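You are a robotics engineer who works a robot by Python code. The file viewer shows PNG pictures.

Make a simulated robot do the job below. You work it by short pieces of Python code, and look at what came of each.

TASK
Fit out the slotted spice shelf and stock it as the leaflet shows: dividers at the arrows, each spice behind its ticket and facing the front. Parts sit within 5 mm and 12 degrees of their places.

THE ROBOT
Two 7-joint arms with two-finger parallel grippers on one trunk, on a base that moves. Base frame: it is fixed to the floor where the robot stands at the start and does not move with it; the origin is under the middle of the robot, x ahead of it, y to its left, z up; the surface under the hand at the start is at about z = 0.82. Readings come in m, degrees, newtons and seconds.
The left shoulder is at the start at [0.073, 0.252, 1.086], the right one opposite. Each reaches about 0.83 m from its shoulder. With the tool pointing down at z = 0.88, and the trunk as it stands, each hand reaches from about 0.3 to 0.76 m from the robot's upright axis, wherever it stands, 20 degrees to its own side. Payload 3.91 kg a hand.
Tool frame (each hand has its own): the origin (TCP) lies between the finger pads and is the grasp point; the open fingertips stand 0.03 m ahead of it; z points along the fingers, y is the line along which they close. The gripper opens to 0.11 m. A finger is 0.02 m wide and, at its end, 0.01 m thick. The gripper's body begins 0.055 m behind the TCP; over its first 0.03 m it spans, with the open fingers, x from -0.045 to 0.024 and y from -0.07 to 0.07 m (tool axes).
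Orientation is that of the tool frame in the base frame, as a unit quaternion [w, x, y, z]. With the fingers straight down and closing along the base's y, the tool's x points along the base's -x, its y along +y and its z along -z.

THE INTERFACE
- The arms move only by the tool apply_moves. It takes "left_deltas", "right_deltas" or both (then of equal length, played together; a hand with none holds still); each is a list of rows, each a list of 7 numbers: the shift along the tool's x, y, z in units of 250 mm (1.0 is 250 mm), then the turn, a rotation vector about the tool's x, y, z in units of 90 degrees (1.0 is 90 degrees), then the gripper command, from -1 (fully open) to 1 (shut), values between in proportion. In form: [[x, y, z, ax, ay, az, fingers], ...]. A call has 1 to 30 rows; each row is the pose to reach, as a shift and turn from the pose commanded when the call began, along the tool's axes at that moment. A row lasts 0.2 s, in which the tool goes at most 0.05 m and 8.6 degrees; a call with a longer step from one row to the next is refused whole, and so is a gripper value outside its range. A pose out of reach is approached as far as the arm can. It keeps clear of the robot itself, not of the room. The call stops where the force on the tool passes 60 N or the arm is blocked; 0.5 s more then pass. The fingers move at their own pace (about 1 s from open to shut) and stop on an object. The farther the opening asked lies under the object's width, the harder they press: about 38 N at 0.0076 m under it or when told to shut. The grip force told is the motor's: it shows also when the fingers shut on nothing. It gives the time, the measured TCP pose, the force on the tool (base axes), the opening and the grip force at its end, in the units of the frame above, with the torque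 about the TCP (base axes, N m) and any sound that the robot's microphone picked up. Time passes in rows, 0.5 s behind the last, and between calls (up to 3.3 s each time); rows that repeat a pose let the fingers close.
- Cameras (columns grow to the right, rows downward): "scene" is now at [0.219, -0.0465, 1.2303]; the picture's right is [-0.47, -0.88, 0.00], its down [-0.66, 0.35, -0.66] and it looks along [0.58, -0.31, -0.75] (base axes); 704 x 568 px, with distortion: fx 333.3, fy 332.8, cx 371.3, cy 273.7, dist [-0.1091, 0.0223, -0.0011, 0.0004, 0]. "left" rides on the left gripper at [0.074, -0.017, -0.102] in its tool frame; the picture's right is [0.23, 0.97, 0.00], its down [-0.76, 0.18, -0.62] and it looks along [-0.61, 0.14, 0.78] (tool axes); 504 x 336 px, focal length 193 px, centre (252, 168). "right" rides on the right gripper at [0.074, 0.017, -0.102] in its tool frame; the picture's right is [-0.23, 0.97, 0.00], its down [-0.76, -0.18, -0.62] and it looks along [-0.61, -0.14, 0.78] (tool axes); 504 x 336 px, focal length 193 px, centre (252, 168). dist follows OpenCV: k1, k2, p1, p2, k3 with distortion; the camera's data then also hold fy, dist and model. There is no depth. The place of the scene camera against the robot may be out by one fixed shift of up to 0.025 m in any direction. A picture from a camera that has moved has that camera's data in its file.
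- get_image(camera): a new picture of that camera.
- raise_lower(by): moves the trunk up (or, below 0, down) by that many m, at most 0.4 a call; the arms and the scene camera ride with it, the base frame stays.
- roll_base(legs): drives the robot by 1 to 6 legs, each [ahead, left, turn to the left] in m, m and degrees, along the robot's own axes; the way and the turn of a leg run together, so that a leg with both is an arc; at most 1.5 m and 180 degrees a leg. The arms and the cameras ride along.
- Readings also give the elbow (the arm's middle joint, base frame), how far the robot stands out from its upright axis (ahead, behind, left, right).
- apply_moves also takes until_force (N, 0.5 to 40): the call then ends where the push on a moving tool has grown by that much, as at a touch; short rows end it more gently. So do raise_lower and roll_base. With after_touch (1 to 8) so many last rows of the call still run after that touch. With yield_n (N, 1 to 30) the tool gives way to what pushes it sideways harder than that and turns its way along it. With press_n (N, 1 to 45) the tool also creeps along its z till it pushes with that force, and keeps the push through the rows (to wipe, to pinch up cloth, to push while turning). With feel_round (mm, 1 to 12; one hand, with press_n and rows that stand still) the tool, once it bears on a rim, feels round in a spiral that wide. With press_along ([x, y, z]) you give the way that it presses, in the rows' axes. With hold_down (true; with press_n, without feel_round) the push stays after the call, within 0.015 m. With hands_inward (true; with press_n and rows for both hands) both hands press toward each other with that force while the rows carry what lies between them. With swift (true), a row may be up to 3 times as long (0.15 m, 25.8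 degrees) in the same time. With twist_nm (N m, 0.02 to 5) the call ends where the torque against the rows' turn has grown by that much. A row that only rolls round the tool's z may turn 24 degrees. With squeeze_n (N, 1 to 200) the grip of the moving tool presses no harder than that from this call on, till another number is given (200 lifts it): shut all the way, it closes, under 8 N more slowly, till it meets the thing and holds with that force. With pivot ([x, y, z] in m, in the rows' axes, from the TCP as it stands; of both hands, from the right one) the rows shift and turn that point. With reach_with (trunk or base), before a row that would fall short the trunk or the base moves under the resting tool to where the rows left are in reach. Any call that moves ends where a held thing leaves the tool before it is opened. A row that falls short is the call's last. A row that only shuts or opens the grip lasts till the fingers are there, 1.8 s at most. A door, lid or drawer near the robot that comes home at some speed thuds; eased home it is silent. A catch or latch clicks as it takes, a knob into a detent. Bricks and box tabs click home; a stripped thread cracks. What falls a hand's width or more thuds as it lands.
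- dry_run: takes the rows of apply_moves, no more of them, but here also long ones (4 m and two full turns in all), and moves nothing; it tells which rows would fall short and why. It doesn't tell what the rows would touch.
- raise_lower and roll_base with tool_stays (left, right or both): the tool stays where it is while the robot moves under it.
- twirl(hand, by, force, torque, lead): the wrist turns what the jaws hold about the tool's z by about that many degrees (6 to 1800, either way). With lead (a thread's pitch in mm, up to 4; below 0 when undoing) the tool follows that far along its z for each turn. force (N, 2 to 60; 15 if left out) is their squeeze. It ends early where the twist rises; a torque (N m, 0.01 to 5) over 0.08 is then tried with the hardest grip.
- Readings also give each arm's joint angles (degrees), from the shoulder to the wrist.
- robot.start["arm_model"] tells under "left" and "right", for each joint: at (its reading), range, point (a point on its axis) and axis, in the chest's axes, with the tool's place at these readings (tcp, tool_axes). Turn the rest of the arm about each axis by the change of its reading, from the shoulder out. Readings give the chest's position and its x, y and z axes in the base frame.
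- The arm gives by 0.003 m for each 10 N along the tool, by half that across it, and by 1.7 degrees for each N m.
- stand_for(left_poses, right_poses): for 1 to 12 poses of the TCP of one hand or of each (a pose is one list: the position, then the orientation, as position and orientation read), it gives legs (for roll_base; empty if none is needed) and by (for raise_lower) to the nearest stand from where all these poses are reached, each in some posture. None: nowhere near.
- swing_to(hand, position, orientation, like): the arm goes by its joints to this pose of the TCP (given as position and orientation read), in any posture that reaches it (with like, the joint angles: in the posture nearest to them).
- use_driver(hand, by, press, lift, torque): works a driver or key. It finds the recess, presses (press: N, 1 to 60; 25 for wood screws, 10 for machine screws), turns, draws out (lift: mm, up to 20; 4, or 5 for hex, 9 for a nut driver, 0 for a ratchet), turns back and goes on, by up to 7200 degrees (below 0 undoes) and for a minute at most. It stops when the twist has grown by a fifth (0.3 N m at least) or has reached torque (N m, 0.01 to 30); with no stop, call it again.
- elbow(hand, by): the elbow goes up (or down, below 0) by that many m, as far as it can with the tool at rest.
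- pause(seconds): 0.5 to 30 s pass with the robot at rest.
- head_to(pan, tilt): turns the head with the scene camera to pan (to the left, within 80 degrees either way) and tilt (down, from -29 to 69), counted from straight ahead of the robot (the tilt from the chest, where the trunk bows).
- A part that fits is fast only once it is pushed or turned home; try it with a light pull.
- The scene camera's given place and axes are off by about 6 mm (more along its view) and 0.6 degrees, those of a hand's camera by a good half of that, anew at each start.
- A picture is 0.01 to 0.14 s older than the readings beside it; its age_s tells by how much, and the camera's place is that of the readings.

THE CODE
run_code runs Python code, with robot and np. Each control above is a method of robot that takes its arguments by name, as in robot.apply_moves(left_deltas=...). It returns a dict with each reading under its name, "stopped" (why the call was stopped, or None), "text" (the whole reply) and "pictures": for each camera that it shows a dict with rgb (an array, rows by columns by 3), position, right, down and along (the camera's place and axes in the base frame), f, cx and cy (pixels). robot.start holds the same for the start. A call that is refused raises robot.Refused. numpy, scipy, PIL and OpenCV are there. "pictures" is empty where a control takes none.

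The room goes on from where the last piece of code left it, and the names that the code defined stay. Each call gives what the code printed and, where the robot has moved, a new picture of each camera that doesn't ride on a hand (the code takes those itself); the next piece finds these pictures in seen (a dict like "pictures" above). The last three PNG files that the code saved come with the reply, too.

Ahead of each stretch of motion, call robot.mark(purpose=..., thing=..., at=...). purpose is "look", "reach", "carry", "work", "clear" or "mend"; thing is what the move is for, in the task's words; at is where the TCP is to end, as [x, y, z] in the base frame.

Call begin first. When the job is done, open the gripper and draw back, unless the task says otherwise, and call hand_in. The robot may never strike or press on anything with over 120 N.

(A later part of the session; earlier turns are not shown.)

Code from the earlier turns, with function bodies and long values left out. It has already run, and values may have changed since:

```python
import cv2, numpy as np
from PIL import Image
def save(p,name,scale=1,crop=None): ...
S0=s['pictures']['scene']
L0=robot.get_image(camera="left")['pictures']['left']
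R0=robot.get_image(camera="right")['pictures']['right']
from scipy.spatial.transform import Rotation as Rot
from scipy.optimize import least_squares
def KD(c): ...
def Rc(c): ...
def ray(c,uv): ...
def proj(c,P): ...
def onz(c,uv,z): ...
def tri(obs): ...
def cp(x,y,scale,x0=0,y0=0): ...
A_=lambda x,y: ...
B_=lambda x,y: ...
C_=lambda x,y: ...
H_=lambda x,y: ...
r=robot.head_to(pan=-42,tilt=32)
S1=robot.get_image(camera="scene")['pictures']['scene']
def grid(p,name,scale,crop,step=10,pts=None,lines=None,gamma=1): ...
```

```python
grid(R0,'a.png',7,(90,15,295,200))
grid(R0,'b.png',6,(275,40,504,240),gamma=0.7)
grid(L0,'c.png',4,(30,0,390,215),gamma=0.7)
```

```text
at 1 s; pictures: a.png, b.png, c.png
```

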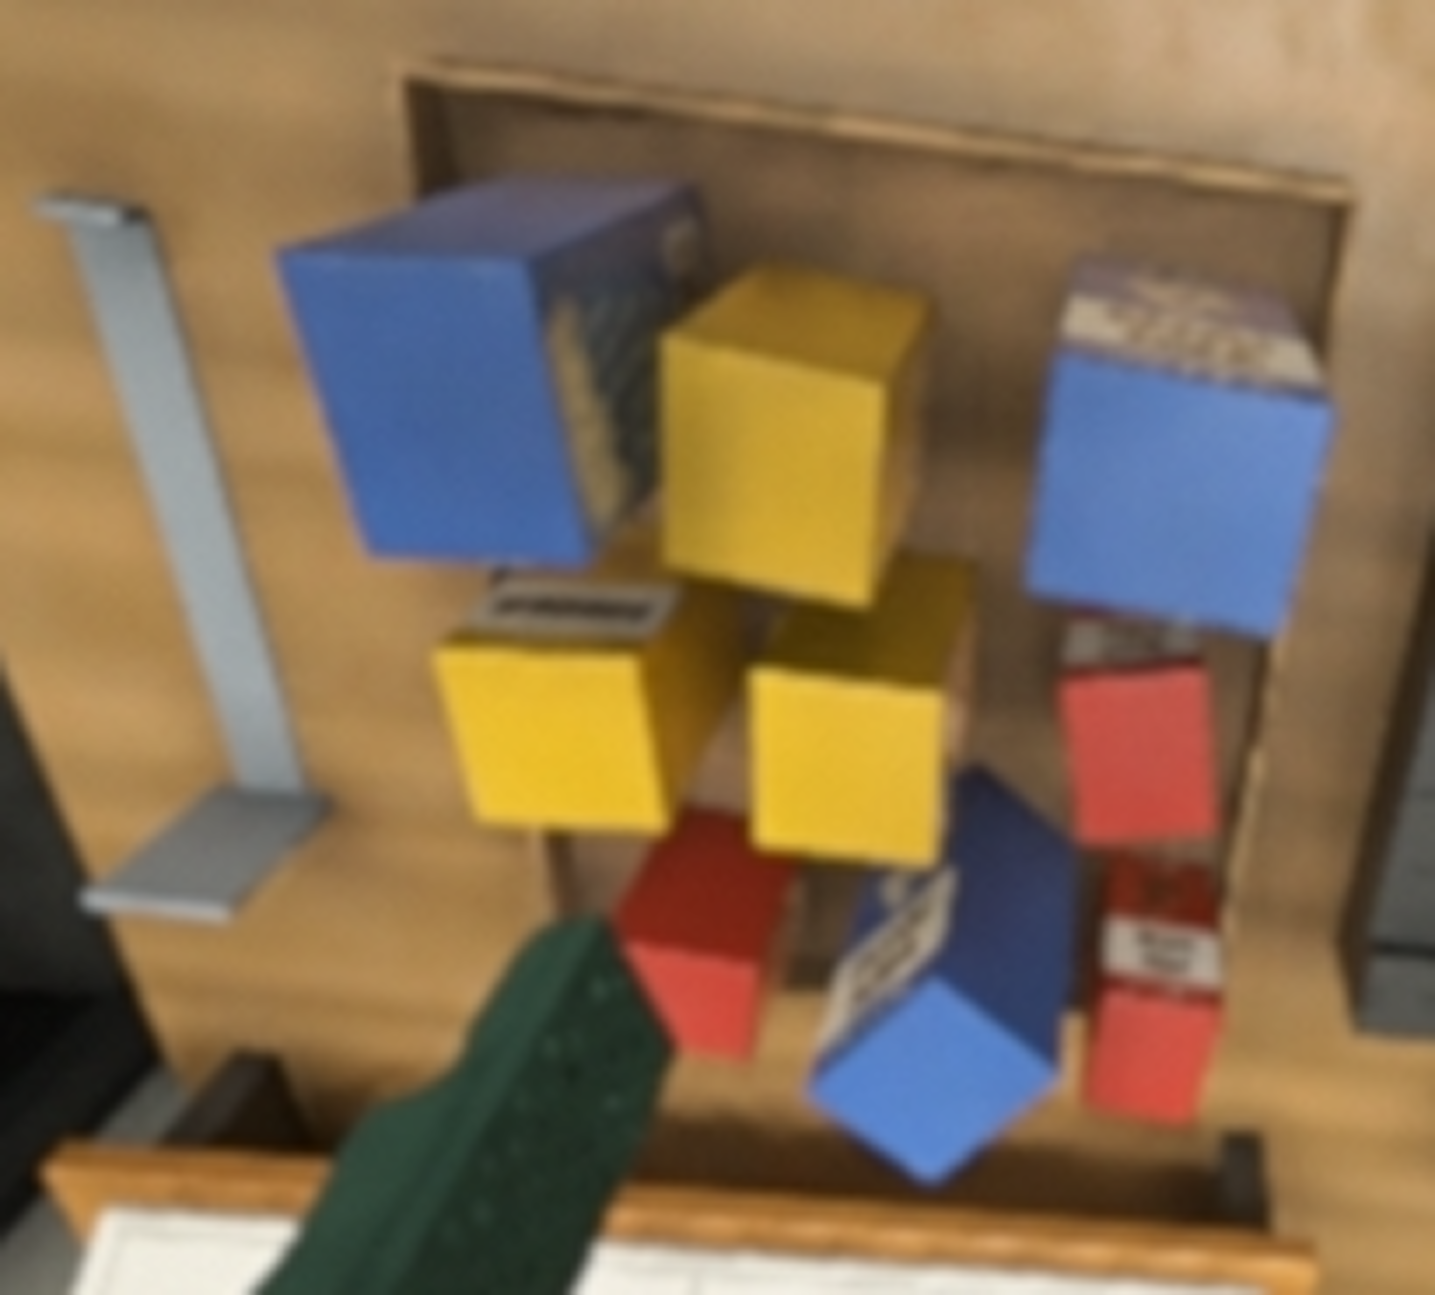

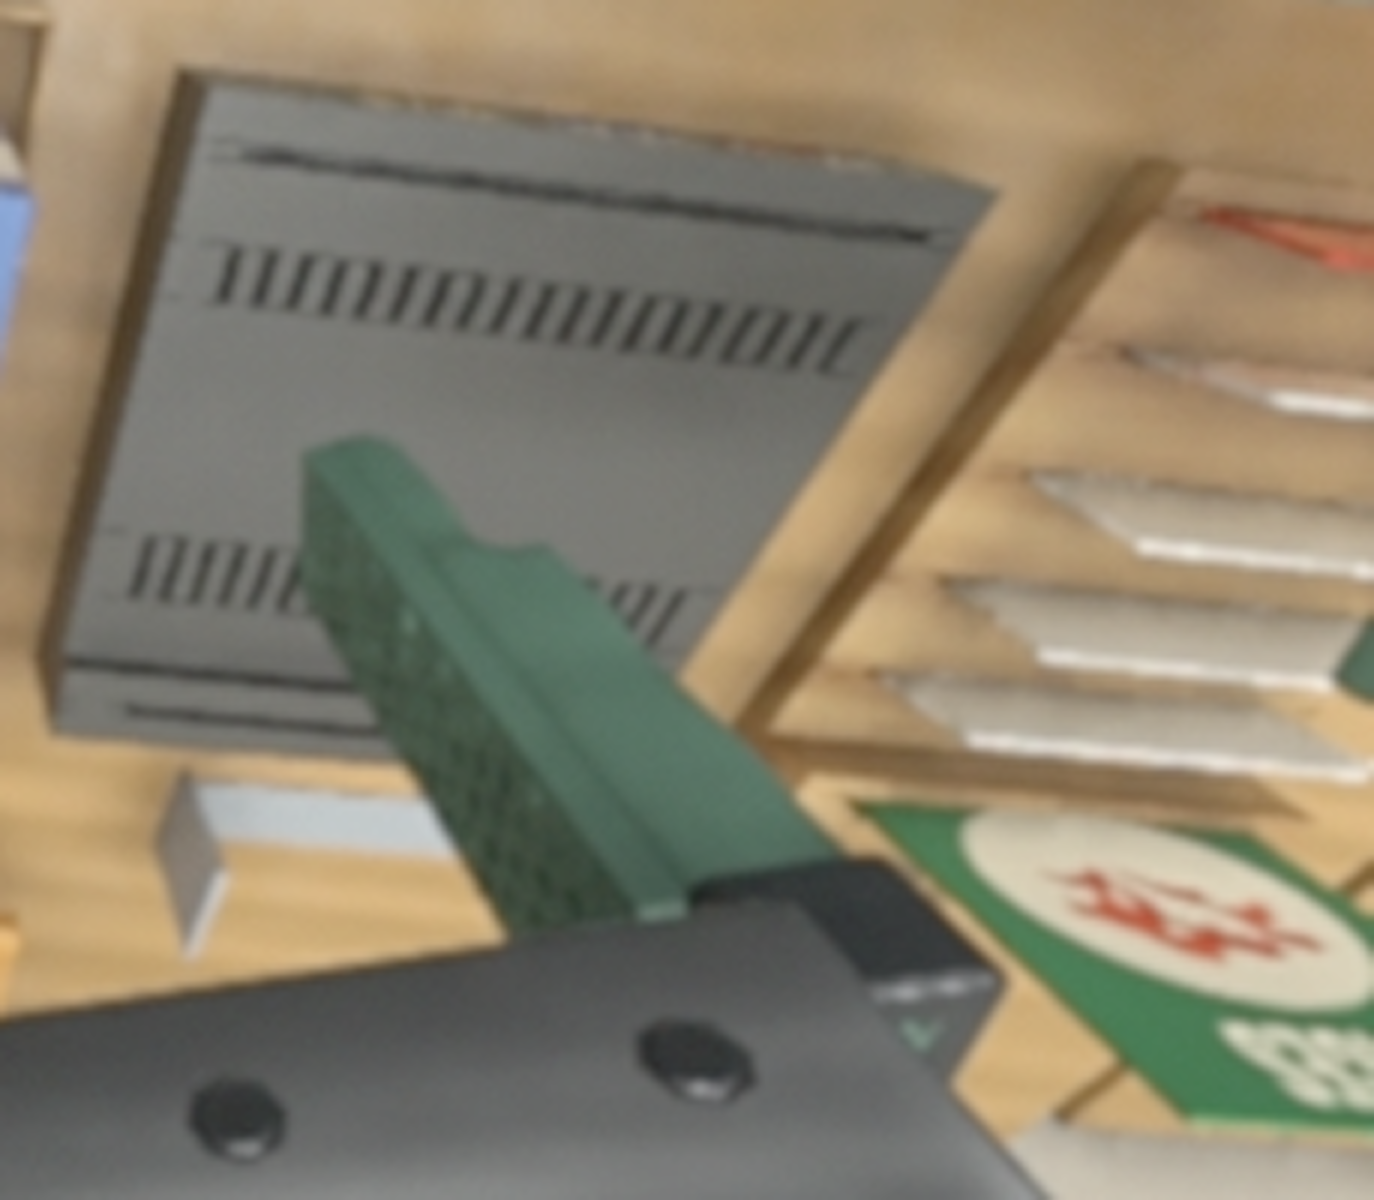

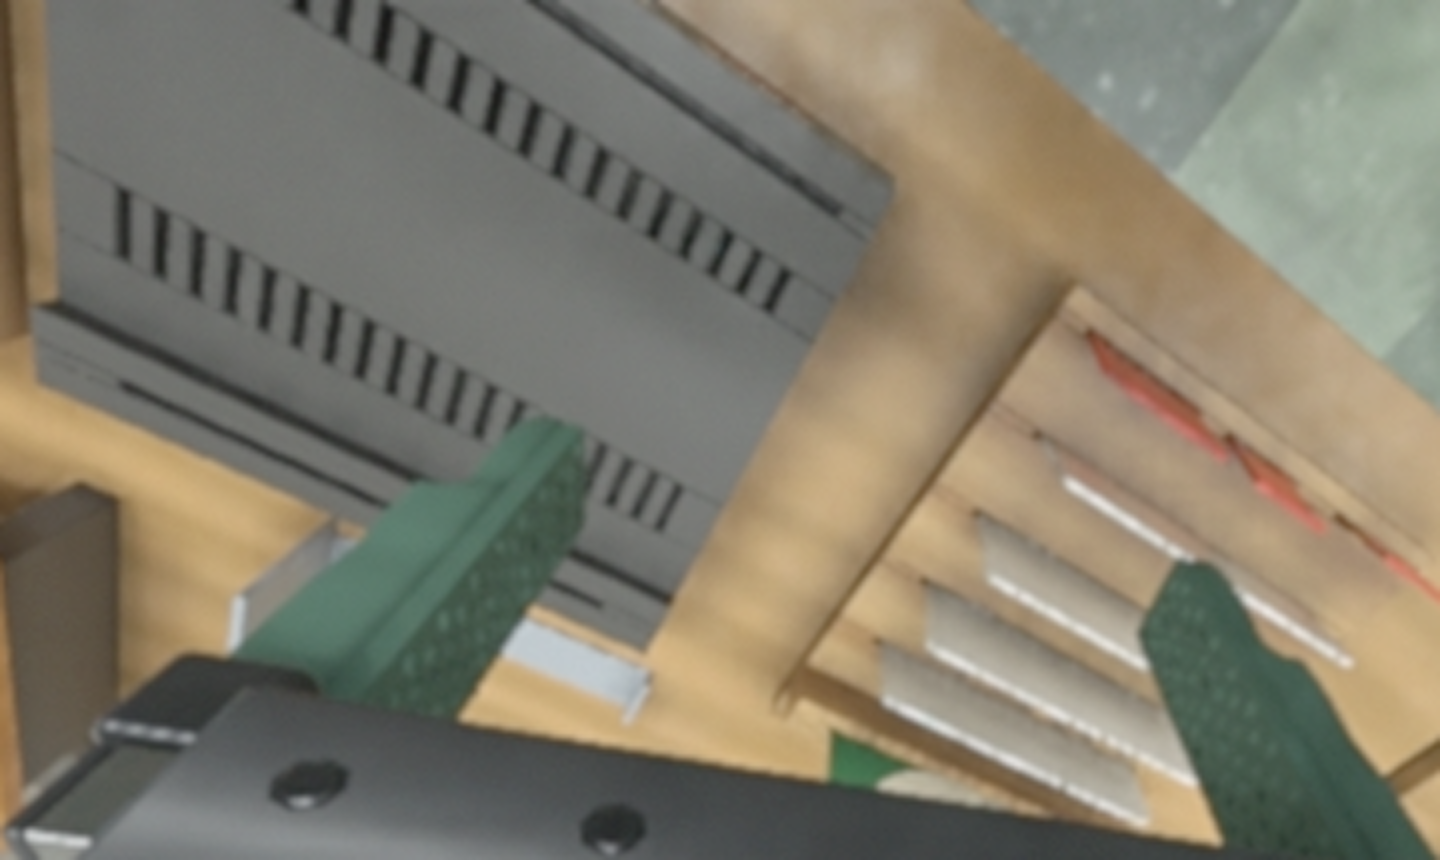

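```python
IM={'S0':(S0,'S'),'S1':(S1,'S'),'L0':(L0,'L'),'R0':(R0,'R')}
PR={}  # name:(init,sigma)
def par(n,v,s=None):
    if n not in PR: PR[n]=(v,s)
for k in 'xyz':
    par('Sb'+k,0,.014); par('St'+k,0,.005); par('Sr'+k,0,np.radians(.5))
    for h in 'LR': par(h+'t'+k,0,.0025); par(h+'r'+k,0,np.radians(.3))
def corr(c,kind,p):
    R=Rc(c); o=dict(c)
    t=np.array([p[kind+'t'+k] for k in 'xyz']); rv=np.array([p[kind+'r'+k] for k in 'xyz'])
    pos=c['position']+R@t
    if kind=='S': pos=pos+np.array([p['Sb'+k] for k in 'xyz'])
    R2=R@Rot.from_rotvec(rv).as_matrix()
    o['position']=pos; o['right'],o['down'],o['along']=R2.T
    return o
par('ox',.39);par('oy',-.04);par('oz',.855);par('th',np.radians(-18))
def SH(u,v,w,p=None):
    p=p or PV
    c,s=np.cos(p['th']),np.sin(p['th'])
    return np.array([p['ox']+v*c+u*s,p['oy']+v*s-u*c,p['oz']+w])
def toSH(P,p=None):
    p=p or PV
    c,s=np.cos(p['th']),np.sin(p['th']); P=np.array(P); d=P-np.array([p['ox'],p['oy'],p['oz']])
    return np.stack([d[...,0]*s-d[...,1]*c,d[...,0]*c+d[...,1]*s,d[...,2]],-1)
for n,v in dict(W=.26,D=.25,hr=.012,vr=.22,ht=-.035,u0=.022,pitch=.012,f0=.045,f1=.07,b0=.16,b1=.185,gv=.02,gu0=.015,gu1=.245,sv=.235,su0=.03,su1=.23).items(): par(n,v)
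OBS=[]
def ob(name,fn,**o):
    for k,uv in o.items(): OBS.append((name,fn,k,np.array(uv,float),0.5))
def sp(*a): return lambda p:SH(*[eval(x,{},p) if isinstance(x,str) else x for x in a],p)
def free(n,P):
    for k,v in zip('uvw',P): par(n+k,v)
    return sp(n+'u',n+'v',n+'w')
S1b=lambda x,y:cp(x,y,5,165,260); S1c=lambda x,y:cp(x,y,5,365,255)
Ra=lambda x,y:cp(x,y,7,90,15); Rb=lambda x,y:cp(x,y,6,275,40); Lc=lambda x,y:cp(x,y,4,30,0)
ob('FL',sp(0,0,0),S0=A_(101,1147),S1=S1b(211,1437),L0=Lc(896,178),R0=Rb(1000,193))
ob('FR',sp('W',0,0),S0=A_(1165,987),S1=S1b(1335,986),R0=Rb(208,84))
ob('FLb',sp(0,0,'ht'),S0=A_(137,1224),S1=S1b(277,1513))
ob('FRb',sp('W',0,'ht'),S0=A_(1118,1072),S1=S1b(1314,1076),R0=Rb(179,68))
ob('BR',sp('W','D','hr'),S0=A_(893,337),S1=S1b(973,345),L0=Lc(38,382),R0=Rb(55,731))
ob('BL',sp(0,'D','hr'),S0=A_(104,414),S1=S1b(172,556),L0=Lc(647,652))
ob('RR',sp('W','vr','hr'),S0=A_(923,404),S1=S1b(1009,411),L0=Lc(33,307))
ob('RL',sp(0,'vr','hr'),S0=A_(103,494),S1=S1b(173,641))
ob('f0a',sp('u0','f0',0),S0=A_(187,970),S1=S1b(302,1193),L0=Lc(789,269))
ob('f0b',sp('u0','f1',0),S0=A_(185,908),S1=S1b(291,1119),L0=Lc(769,313))
ob('f18a',sp('u0+18*pitch','f0',0),S0=A_(1027,853),S1=S1b(1176,867),R0=Rb(236,250))
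ob('f18b',sp('u0+18*pitch','f1',0),S0=A_(1006,798),S1=S1b(1148,812),R0=Rb(218,303))
ob('b0a',sp('u0','b0',0),S0=A_(181,651),S1=S1b(268,811),L0=Lc(680,486))
ob('b0b',sp('u0','b1',0),S0=A_(180,579),S1=S1b(263,728),L0=Lc(660,531))
ob('b18a',sp('u0+18*pitch','b0',0),S0=A_(908,565),S1=S1b(1015,579),L0=Lc(122,187),R0=Rb(153,537))
ob('b18b',sp('u0+18*pitch','b1',0),S0=A_(887,501),S1=S1b(985,512),L0=Lc(123,258),R0=Rb(132,597))
ob('g0',sp('gu0','gv',0),S0=A_(159,1075),S1=S1b(277,1328),L0=Lc(841,212),R0=Rb(930,238))
ob('g1',sp('gu1','gv',0),S0=A_(1091,940),S1=S1b(1252,947),R0=Rb(240,154))
ob('s0',sp('su0','sv','hr'),S0=A_(195,443),S1=S1b(272,574),L0=Lc(603,605))
ob('s1',sp('su1','sv','hr'),S0=A_(830,378),S1=S1b(910,401),L0=Lc(121,384),R0=Rb(124,710))
ob('rackFR',free('rk',(-.08,0,-.02)),S0=B_(1075,1380),L0=Lc(1075,284),R0=Rb(1182,169))
ob('trayFL',free('tfl',(.3,0,-.02)),S0=C_(408,1033),S1=S1c(505,1015),R0=Ra(1353,194))
ob('trayFR',free('tfr',(.5,0,-.02)),S1=S1c(1143,680),R0=Ra(402,68))
# box tops: corner lists (front-left, front-right, back-right, back-left as seen from the robot)
BX={}
def box(n,col,u,v,yaw,obs):
    par(n+'u',u);par(n+'v',v);par(n+'a',np.radians(yaw))
    for i,(sx,sy) in enumerate([(-1,-1),(1,-1),(1,1),(-1,1)]):
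        def fn(p,sx=sx,sy=sy):
            a=p[n+'a']; x=sx*p[col+'W']/2; y=sy*p[col+'D']/2
            return SH(p[n+'u']+x*np.cos(a)-y*np.sin(a),p[n+'v']+x*np.sin(a)+y*np.cos(a),p[col+'H'],p)
        ob(n+str(i),fn,**obs[i])
    BX[n]=col
for n,v in dict(rW=.035,rD=.05,rH=.05,yW=.05,yD=.05,yH=.07,bW=.06,bD=.05,bH=.09).items(): par(n,v)
# corners in each box's own frame: 0 front-left,1 front-right,2 back-right,3 back-left (front = label)
box('B1','b',.35,.05,0,[dict(S0=C_(590,660),S1=S1c(574,622),R0=Ra(1334,400)),dict(S0=C_(822,640),S1=S1c(777,555),R0=Ra(1058,353)),dict(S0=C_(718,490),S1=S1c(652,423),R0=Ra(1027,592)),dict(S0=C_(499,506),S1=S1c(465,482),R0=Ra(1280,636))])
box('B2','b',.5,.05,90,[dict(S1=S1c(1182,378),R0=Ra(277,255)),dict(S0=C_(1143,412),S1=S1c(1008,267),R0=Ra(367,556)),dict(S0=C_(1017,441),S1=S1c(906,313),R0=Ra(592,565)),dict(S0=C_(1190,604),S1=S1c(1080,437),R0=Ra(526,262))])
box('B3','b',.4,.2,50,[dict(S0=C_(549,220),S1=S1c(467,185),R0=Ra(936,978)),dict(S0=C_(582,123),S1=S1c(484,90),R0=Ra(806,1089)),dict(S0=C_(427,80),S1=S1c(337,69),R0=Ra(930,1188)),dict(S0=C_(386,167),S1=S1c(314,160),R0=Ra(1060,1075))])
box('Y1','y',.43,.05,-90,[dict(S0=C_(750,506),S1=S1c(699,417),R0=Ra(868,607)),dict(S0=C_(850,652),S1=S1c(815,543),R0=Ra(885,382)),dict(S0=C_(1011,642),S1=S1c(953,495),R0=Ra(662,338)),dict(S0=C_(912,502),S1=S1c(838,385),R0=Ra(664,562))])
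box('Y2','y',.43,.13,-90,[dict(S0=C_(556,339),S1=S1c(499,289),R0=Ra(938,864)),dict(S0=C_(638,462),S1=S1c(597,391),R0=Ra(943,689)),dict(S0=C_(796,446),S1=S1c(725,347),R0=Ra(750,668)),dict(S0=C_(703,330),S1=S1c(622,255),R0=Ra(755,848))])
box('Y3','y',.5,.13,0,[dict(S0=C_(876,437),S1=S1c(797,323),R0=Ra(637,655)),dict(S0=C_(1012,414),S1=S1c(906,277),R0=Ra(435,651)),dict(S0=C_(905,310),S1=S1c(795,199),R0=Ra(477,822)),dict(S0=C_(775,325),S1=S1c(688,240),R0=Ra(669,831))])
box('R1','r',.34,.21,0,[dict(S0=C_(181,297),S1=S1c(160,300),R0=Ra(1220,997)),dict(S0=C_(302,291),S1=S1c(268,279),R0=Ra(1099,989)),dict(S0=C_(250,199),S1=S1c(211,196),R0=Ra(1085,1113)),dict(S0=C_(141,201),S1=S1c(106,216),R0=Ra(1195,1124))])
box('R2','r',.34,.13,15,[dict(S0=C_(415,548),S1=S1c(411,516),R0=Ra(1203,665)),dict(R0=Ra(1061,679)),dict(S0=C_(417,398),S1=S1c(388,367),R0=Ra(1079,846)),dict(S0=C_(313,426),S1=S1c(295,414),R0=Ra(1218,832))])
box('R3','r',.48,.2,90,[dict(S0=C_(735,261),S1=S1c(645,177)),dict(S0=C_(683,190),S1=S1c(587,120)),dict(S0=C_(562,193),S1=S1c(481,141),R0=Ra(750,1059)),dict(S0=C_(602,265),S1=S1c(531,200),R0=Ra(759,962))])
PV={k:v[0] for k,v in PR.items()}
EXTRA=[]
def solve(verbose=True,thr=1.2):
    global PV,COV
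    names=list(PR); x0=np.array([PV.get(k,PR[k][0]) for k in names],float)
    def res(x):
        p=dict(zip(names,x)); used={o[2] for o in OBS}
        cams={k:corr(*IM[k],p) for k in used}
        by={}
        for i,(n,fn,k,uv,s) in enumerate(OBS): by.setdefault(k,[]).append(i)
        out=np.zeros((len(OBS),2))
        for k,ii in by.items():
            out[ii]=(proj(cams[k],np.array([OBS[i][1](p) for i in ii]))-np.array([OBS[i][3] for i in ii]))/np.array([OBS[i][4] for i in ii])[:,None]
        return np.r_[out.ravel(),[(p[k]-PR[k][0])/PR[k][1] for k in names if PR[k][1]],[f(p) for f in EXTRA]]
    s=least_squares(res,x0,loss='soft_l1',f_scale=1.5,x_scale='jac')
    PV=dict(zip(names,s.x)); COV=dict(zip(names,np.sqrt(np.diag(np.linalg.pinv(s.jac.T@s.jac)))))
    e=s.fun[:2*len(OBS)].reshape(-1,2)*np.array([o[4] for o in OBS])[:,None]
    print('rms',np.sqrt((e**2).mean()))
    if verbose:
        for o,ee in zip(OBS,e):
            if np.hypot(*ee)>thr: print(o[0],o[2],ee)
def show(names=None):
    print('; '.join(f"{k}={np.degrees(PV[k]):.2f}d({np.degrees(COV[k]):.2f})" if (k=='th' or (k[-1]=='a') or (len(k)==3 and k[0] in 'SLR' and k[1]=='r')) else f"{k}={PV[k]*1000:.1f}({COV[k]*1000:.1f})" for k in (names or PV)))
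solve(); show()
def CAM(k): return corr(*IM[k],PV)
```

```text
rms 0.4183945963670883
FL L0 [-0.0276  2.8545]
BR R0 [-0.6143  1.0571]
B32 R0 [ 0.1831 -1.4141]
Y21 S0 [ 1.2713 -0.6567]
R10 R0 [0.5641 1.9504]
R32 S0 [-1.7448 -0.0079]
Sbx=-12.8(3.8); Stx=2.7(4.1); Srx=-0.26d(0.12); Ltx=-1.0(2.4); Lrx=-0.14d(0.26); Rtx=0.6(2.5); Rrx=0.06d(0.18); Sby=-4.9(4.5); Sty=-4.5(2.9); Sry=0.38d(0.14); Lty=1.2(2.2); Lry=0.01d(0.22); Rty=-1.2(2.1); Rry=0.32d(0.18); Sbz=1.2(4.0); Stz=2.0(2.5); Srz=-0.22d(0.10); Ltz=0.5(2.1); Lrz=-0.04d(0.16); Rtz=-0.5(1.9); Rrz=-0.30d(0.14); ox=395.7(2.6); oy=-39.4(2.9); oz=869.2(4.6); th=-18.97d(0.15); W=259.6(2.9); D=240.6(2.8); hr=11.4(0.8); vr=206.7(2.4); ht=-46.8(1.0); u0=21.0(0.4); pitch=12.1(0.1); f0=44.1(0.6); f1=61.9(0.8); b0=149.1(1.7); b1=176.8(2.1); gv=16.7(0.4); gu0=13.7(0.5); gu1=245.7(2.8); sv=223.4(2.6); su0=28.8(0.6); su1=231.5(2.6); rku=-85.8(1.4); rkv=-8.9(0.7); rkw=-32.1(1.9); tflu=308.8(3.5); tflv=-10.3(0.7); tflw=-22.4(1.7); tfru=553.7(6.4); tfrv=-10.9(0.9); tfrw=-19.2(2.4); rW=39.3(0.6); rD=49.8(0.7); rH=47.7(1.1); yW=51.5(0.7); yD=49.8(0.7); yH=63.2(1.2); bW=59.0(0.7); bD=49.0(0.6); bH=93.8(1.4); B1u=353.3(3.8); B1v=40.5(0.7); B1a=-3.58d(0.37); B2u=510.0(5.6); B2v=40.9(0.8); B2a=94.41d(0.40); B3u=403.3(4.4); B3v=212.1(2.4); B3a=50.02d(0.48); Y1u=448.6(4.9); Y1v=54.2(0.8); Y1a=-95.64d(0.44); Y2u=431.8(4.7); Y2v=129.2(1.6); Y2a=-91.82d(0.54); Y3u=510.3(5.6); Y3v=129.2(1.6); Y3a=2.32d(0.52); R1u=335.9(3.7); R1v=232.4(2.7); R1a=-4.38d(0.67); R2u=351.5(3.9); R2v=124.3(1.5); R2a=10.84d(0.61); R3u=491.2(5.4); R3v=225.0(2.6); R3a=84.10d(0.78)
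at 1 s; pictures: none, as the robot has not moved
```

```python
def rect(c,fn,ar,br,res=.0005,gamma=1):
    a=np.arange(ar[0],ar[1],res*np.sign(ar[1]-ar[0])); b=np.arange(br[0],br[1],res*np.sign(br[1]-br[0]))
    Aa,Bb=np.meshgrid(a,b)
    P=fn(Aa.ravel(),Bb.ravel())
    uv=proj(c,P).astype(np.float32).reshape(len(b),len(a),2)
    im=cv2.remap(c['rgb'],uv[...,0],uv[...,1],cv2.INTER_CUBIC)
    if gamma!=1: im=(255*(im/255.)**gamma).astype(np.uint8)
    return im
def SHv(u,v,w):
    u,v,w=np.broadcast_arrays(u,v,w); return SH(u,v,w).T
ims=[]
for k in ['S0','S1']:
    top=rect(CAM(k),lambda a,b:SHv(a,b,0.),(-.01,.27),(.08,0),.0002,.7)
    fr=rect(CAM(k),lambda a,b:SHv(a,0.,b),(-.01,.27),(0,-.05),.0002,.7)
    im=np.vstack([top,fr]).copy()
    for i in range(19):
        x=int((PV['u0']+i*PV['pitch']+.01)/.0002)
        cv2.line(im,(x,330),(x,410),(0,255,0),1); cv2.putText(im,str(i),(x-8,320),0,.6,(255,255,0),2)
    ims.append(im)
Image.fromarray(np.vstack(ims)).save('a.png')
def T3(name,**o):
    P,e=tri([(CAM(k),uv) for k,uv in o.items()]); print(name,np.round(toSH(P)*1000,1),np.round(P,4),[x.tolist() for x in e]); return P
T3('d1 top R',S0=B_(900,1075),L0=Lc(1064,481),R0=Rb(1272,402));
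T3('d1 top L',S0=B_(155,1160),L0=Lc(1353,663));
T3('d1 slot R',S0=B_(1003,1165),L0=Lc(1034,433),R0=Rb(1118,352));
T3('d2 top R',S0=B_(945,888),L0=Lc(988,576),R0=Rb(1138,547));
T3('d2 slot R',S0=B_(1030,1010),L0=Lc(976,512),R0=Rb(1022,475));
T3('d3 top R',S0=B_(970,746),L0=Lc(926,646),R0=Rb(1036,655));
T3('d3 slot R',S0=B_(1056,872),L0=Lc(921,580),R0=Rb(940,580));
T3('d4 top R',S0=B_(1002,640),L0=Lc(882,702),R0=Rb(968,740));
T3('d4 top L',S0=B_(388,714),L0=Lc(1148,823),R0=Rb(1368,773));
T3('d4 slot R',S0=B_(1078,749),L0=Lc(877,641),R0=Rb(877,675));
T3('p1 top R',S0=B_(936,1245),L0=Lc(1104,368));
T3('p1 top L',S0=B_(646,1281),L0=Lc(1228,459));
T3('p2 top R',S0=B_(560,1288),L0=Lc(1257,485));
T3('p2 top L',S0=B_(379,1307),L0=Lc(1326,530));
T3('p3 top R',S0=B_(220,1348),L0=Lc(1386,561));
T3('sign bot R',S0=B_(1067,574),L0=Lc(832,730),R0=Rb(850,802));
T3('sign top R',S0=B_(847,80),R0=Rb(1187,1120));
T3('TA plate top back',S0=A_(582,136),S1=S1b(645,190),R0=Rb(190,953));
T3('TA plate top front',S0=A_(608,219),S1=S1b(678,272),R0=Rb(222,880),L0=Lc(238,598));
T3('TA lip top back',S1=S1b(172,463),L0=Lc(630,718));
T3('TA lip top front',S1=S1b(174,527),L0=Lc(648,679));
T3('TC plate top L',S0=C_(968,248),S1=S1c(840,123),R0=Ra(233,912));
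T3('TC plate top R',S0=C_(1066,246),S1=S1c(922,102),R0=Ra(83,902));
T3('TC lip top R',S0=C_(1284,749),S1=S1c(1224,511),R0=Ra(38,205));
T3('TC lip top L',S0=C_(1238,757),S1=S1c(1190,526),R0=Ra(115,213));
zt=PV['oz']+PV['ht']
for n,uv in dict(a=(124,307),b=(556,197),c=(132,232),d=(532,143)).items(): print('TB',n,toSH(onz(CAM('S1'),S1b(*uv),zt+.001))*1000)
```

```text
d1 top R [-115.    48.2   23.8] [0.4786 0.0536 0.893 ] [[-0.2, -0.5], [0.2, -0.2], [-0.2, -0.1]]
d1 top L [-300.7   46.7   23.6] [0.5376 0.2298 0.8928] [[-0.5, -0.1], [-0.2, -0.2]]
d1 slot R [-111.4   51.   -30.5] [0.4801 0.0493 0.8387] [[0.1, -0.0], [0.2, -0.2], [-0.1, 0.3]]
d2 top R [-115.7  103.8   22.1] [0.5314 0.0362 0.8913] [[-0.7, -0.0], [-0.3, -0.3], [-0.1, 0.1]]
d2 slot R [-112.5  100.1  -32. ] [0.5269 0.0344 0.8373] [[-0.3, -0.1], [-0.1, -0.2], [-0.1, 0.0]]
d3 top R [-116.3  153.1   20.6] [0.5783 0.0208 0.8898] [[1.0, 0.3], [0.6, -0.1], [0.1, 0.5]]
d3 slot R [-111.1  147.9  -30.7] [0.5716 0.0175 0.8385] [[-0.0, -0.3], [0.3, -0.3], [-0.1, 0.1]]
d4 top R [-114.9  193.2   23.1] [0.6158 0.0064 0.8923] [[-0.0, -0.4], [0.3, -0.6], [-0.1, 0.4]]
d4 top L [-303.4  193.4   20. ] [0.6772 0.1846 0.8893] [[0.1, 0.8], [-0.3, -0.2], [0.5, 0.6]]
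d4 slot R [-110.1  192.9  -26. ] [0.6139 0.0019 0.8432] [[-0.6, -0.6], [-0.0, -0.3], [-0.2, -0.1]]
p1 top R [-100.2    5.1   18.7] [0.433  0.0536 0.8879] [[0.4, -0.1], [0.2, 0.1]]
p1 top L [-171.1    6.1   14.4] [0.4571 0.1204 0.8836] [[-0.8, 0.0], [-0.4, -0.2]]
p2 top R [-193.3    8.    11.6] [0.4661 0.1407 0.8808] [[-0.4, 0.0], [-0.2, -0.1]]
p2 top L [-233.7    5.9   15.7] [0.4772 0.1796 0.885 ] [[-0.7, -0.0], [-0.3, -0.2]]
p3 top R [-273.9    2.    11.6] [0.4867 0.2189 0.8808] [[-1.3, -0.1], [-0.5, -0.4]]
sign bot R [-111.1  243.1    2.4] [ 0.6617 -0.0134  0.8717] [[-0.4, -0.6], [0.1, -0.2], [-0.2, -0.2]]
sign top R [-109.1  240.   173.5] [ 0.6582 -0.0143  1.0427] [[-0.0, -0.0], [-0.0, -0.0]]
TA plate top back [171.9 347.2  29.3] [ 0.6681 -0.3149  0.8985] [[0.1, 0.1], [0.1, 0.2], [0.1, 0.2]]
TA plate top front [172.4 296.   29.5] [ 0.6195 -0.2987  0.8987] [[0.3, -0.3], [0.0, -0.2], [-0.0, -0.5], [0.3, 0.5]]
TA lip top back [-12.1 331.5 -30.9] [ 0.7131 -0.1358  0.8384] [[-0.2, 0.5], [-0.3, 0.2]]
TA lip top front [ -8.7 285.8 -19.5] [ 0.6688 -0.1241  0.8497] [[-0.5, 0.9], [-0.6, 0.3]]
TC plate top L [635.1 217.6  31.9] [ 0.395  -0.7108  0.9011] [[-0.0, 0.5], [0.5, -0.1], [0.4, 0.5]]
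TC plate top R [684.1 218.7  29.5] [ 0.3801 -0.7575  0.8987] [[-0.1, -0.0], [-0.1, -0.1], [-0.1, -0.2]]
TC lip top R [667.1  32.7 -35.2] [ 0.2097 -0.6809  0.834 ] [[0.1, -0.1], [-0.0, 0.1], [-0.0, 0.0]]
TC lip top L [645.8  32.4 -33.9] [ 0.2164 -0.6607  0.8353] [[0.4, -0.2], [-0.1, 0.4], [0.1, 0.2]]
TB a [-35.7996 453.6289 -45.8236]
TB b [147.0805 462.558  -45.8236]
TB c [-34.0931 507.7146 -45.8236]
TB d [143.8158 509.6031 -45.8236]
at 1 s; pictures: a.png
```

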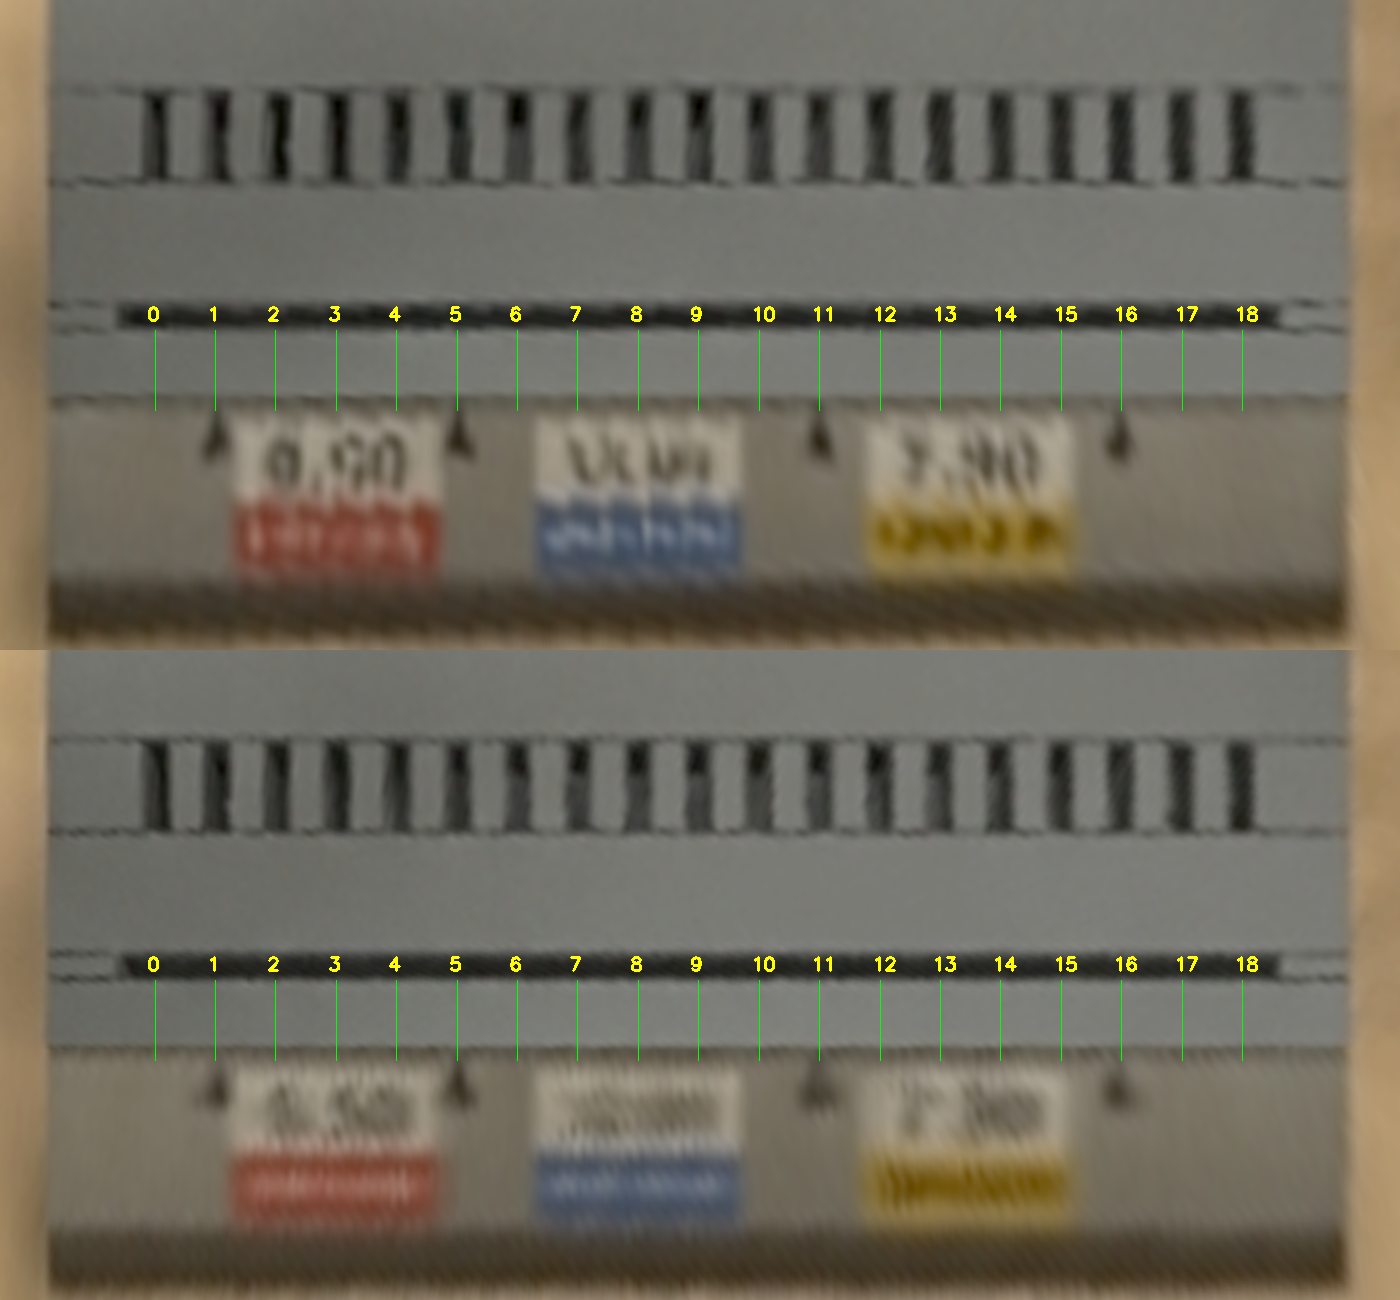

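```python
grid(S0,'a.png',4,(0,0,320,290),gamma=.6)
grid(S1,'b.png',5,(480,0,704,260),gamma=.6)
a=cv2.resize((255*(L0['rgb'][80:290]/255.)**.55).astype(np.uint8),None,fx=3,fy=3,interpolation=cv2.INTER_CUBIC)
b=cv2.resize((255*(R0['rgb'][90:300]/255.)**.55).astype(np.uint8),None,fx=3,fy=3,interpolation=cv2.INTER_CUBIC)
Image.fromarray(np.vstack([a,b])).save('c.png')
```

```text
at 1 s; pictures: a.png, b.png, c.png
```

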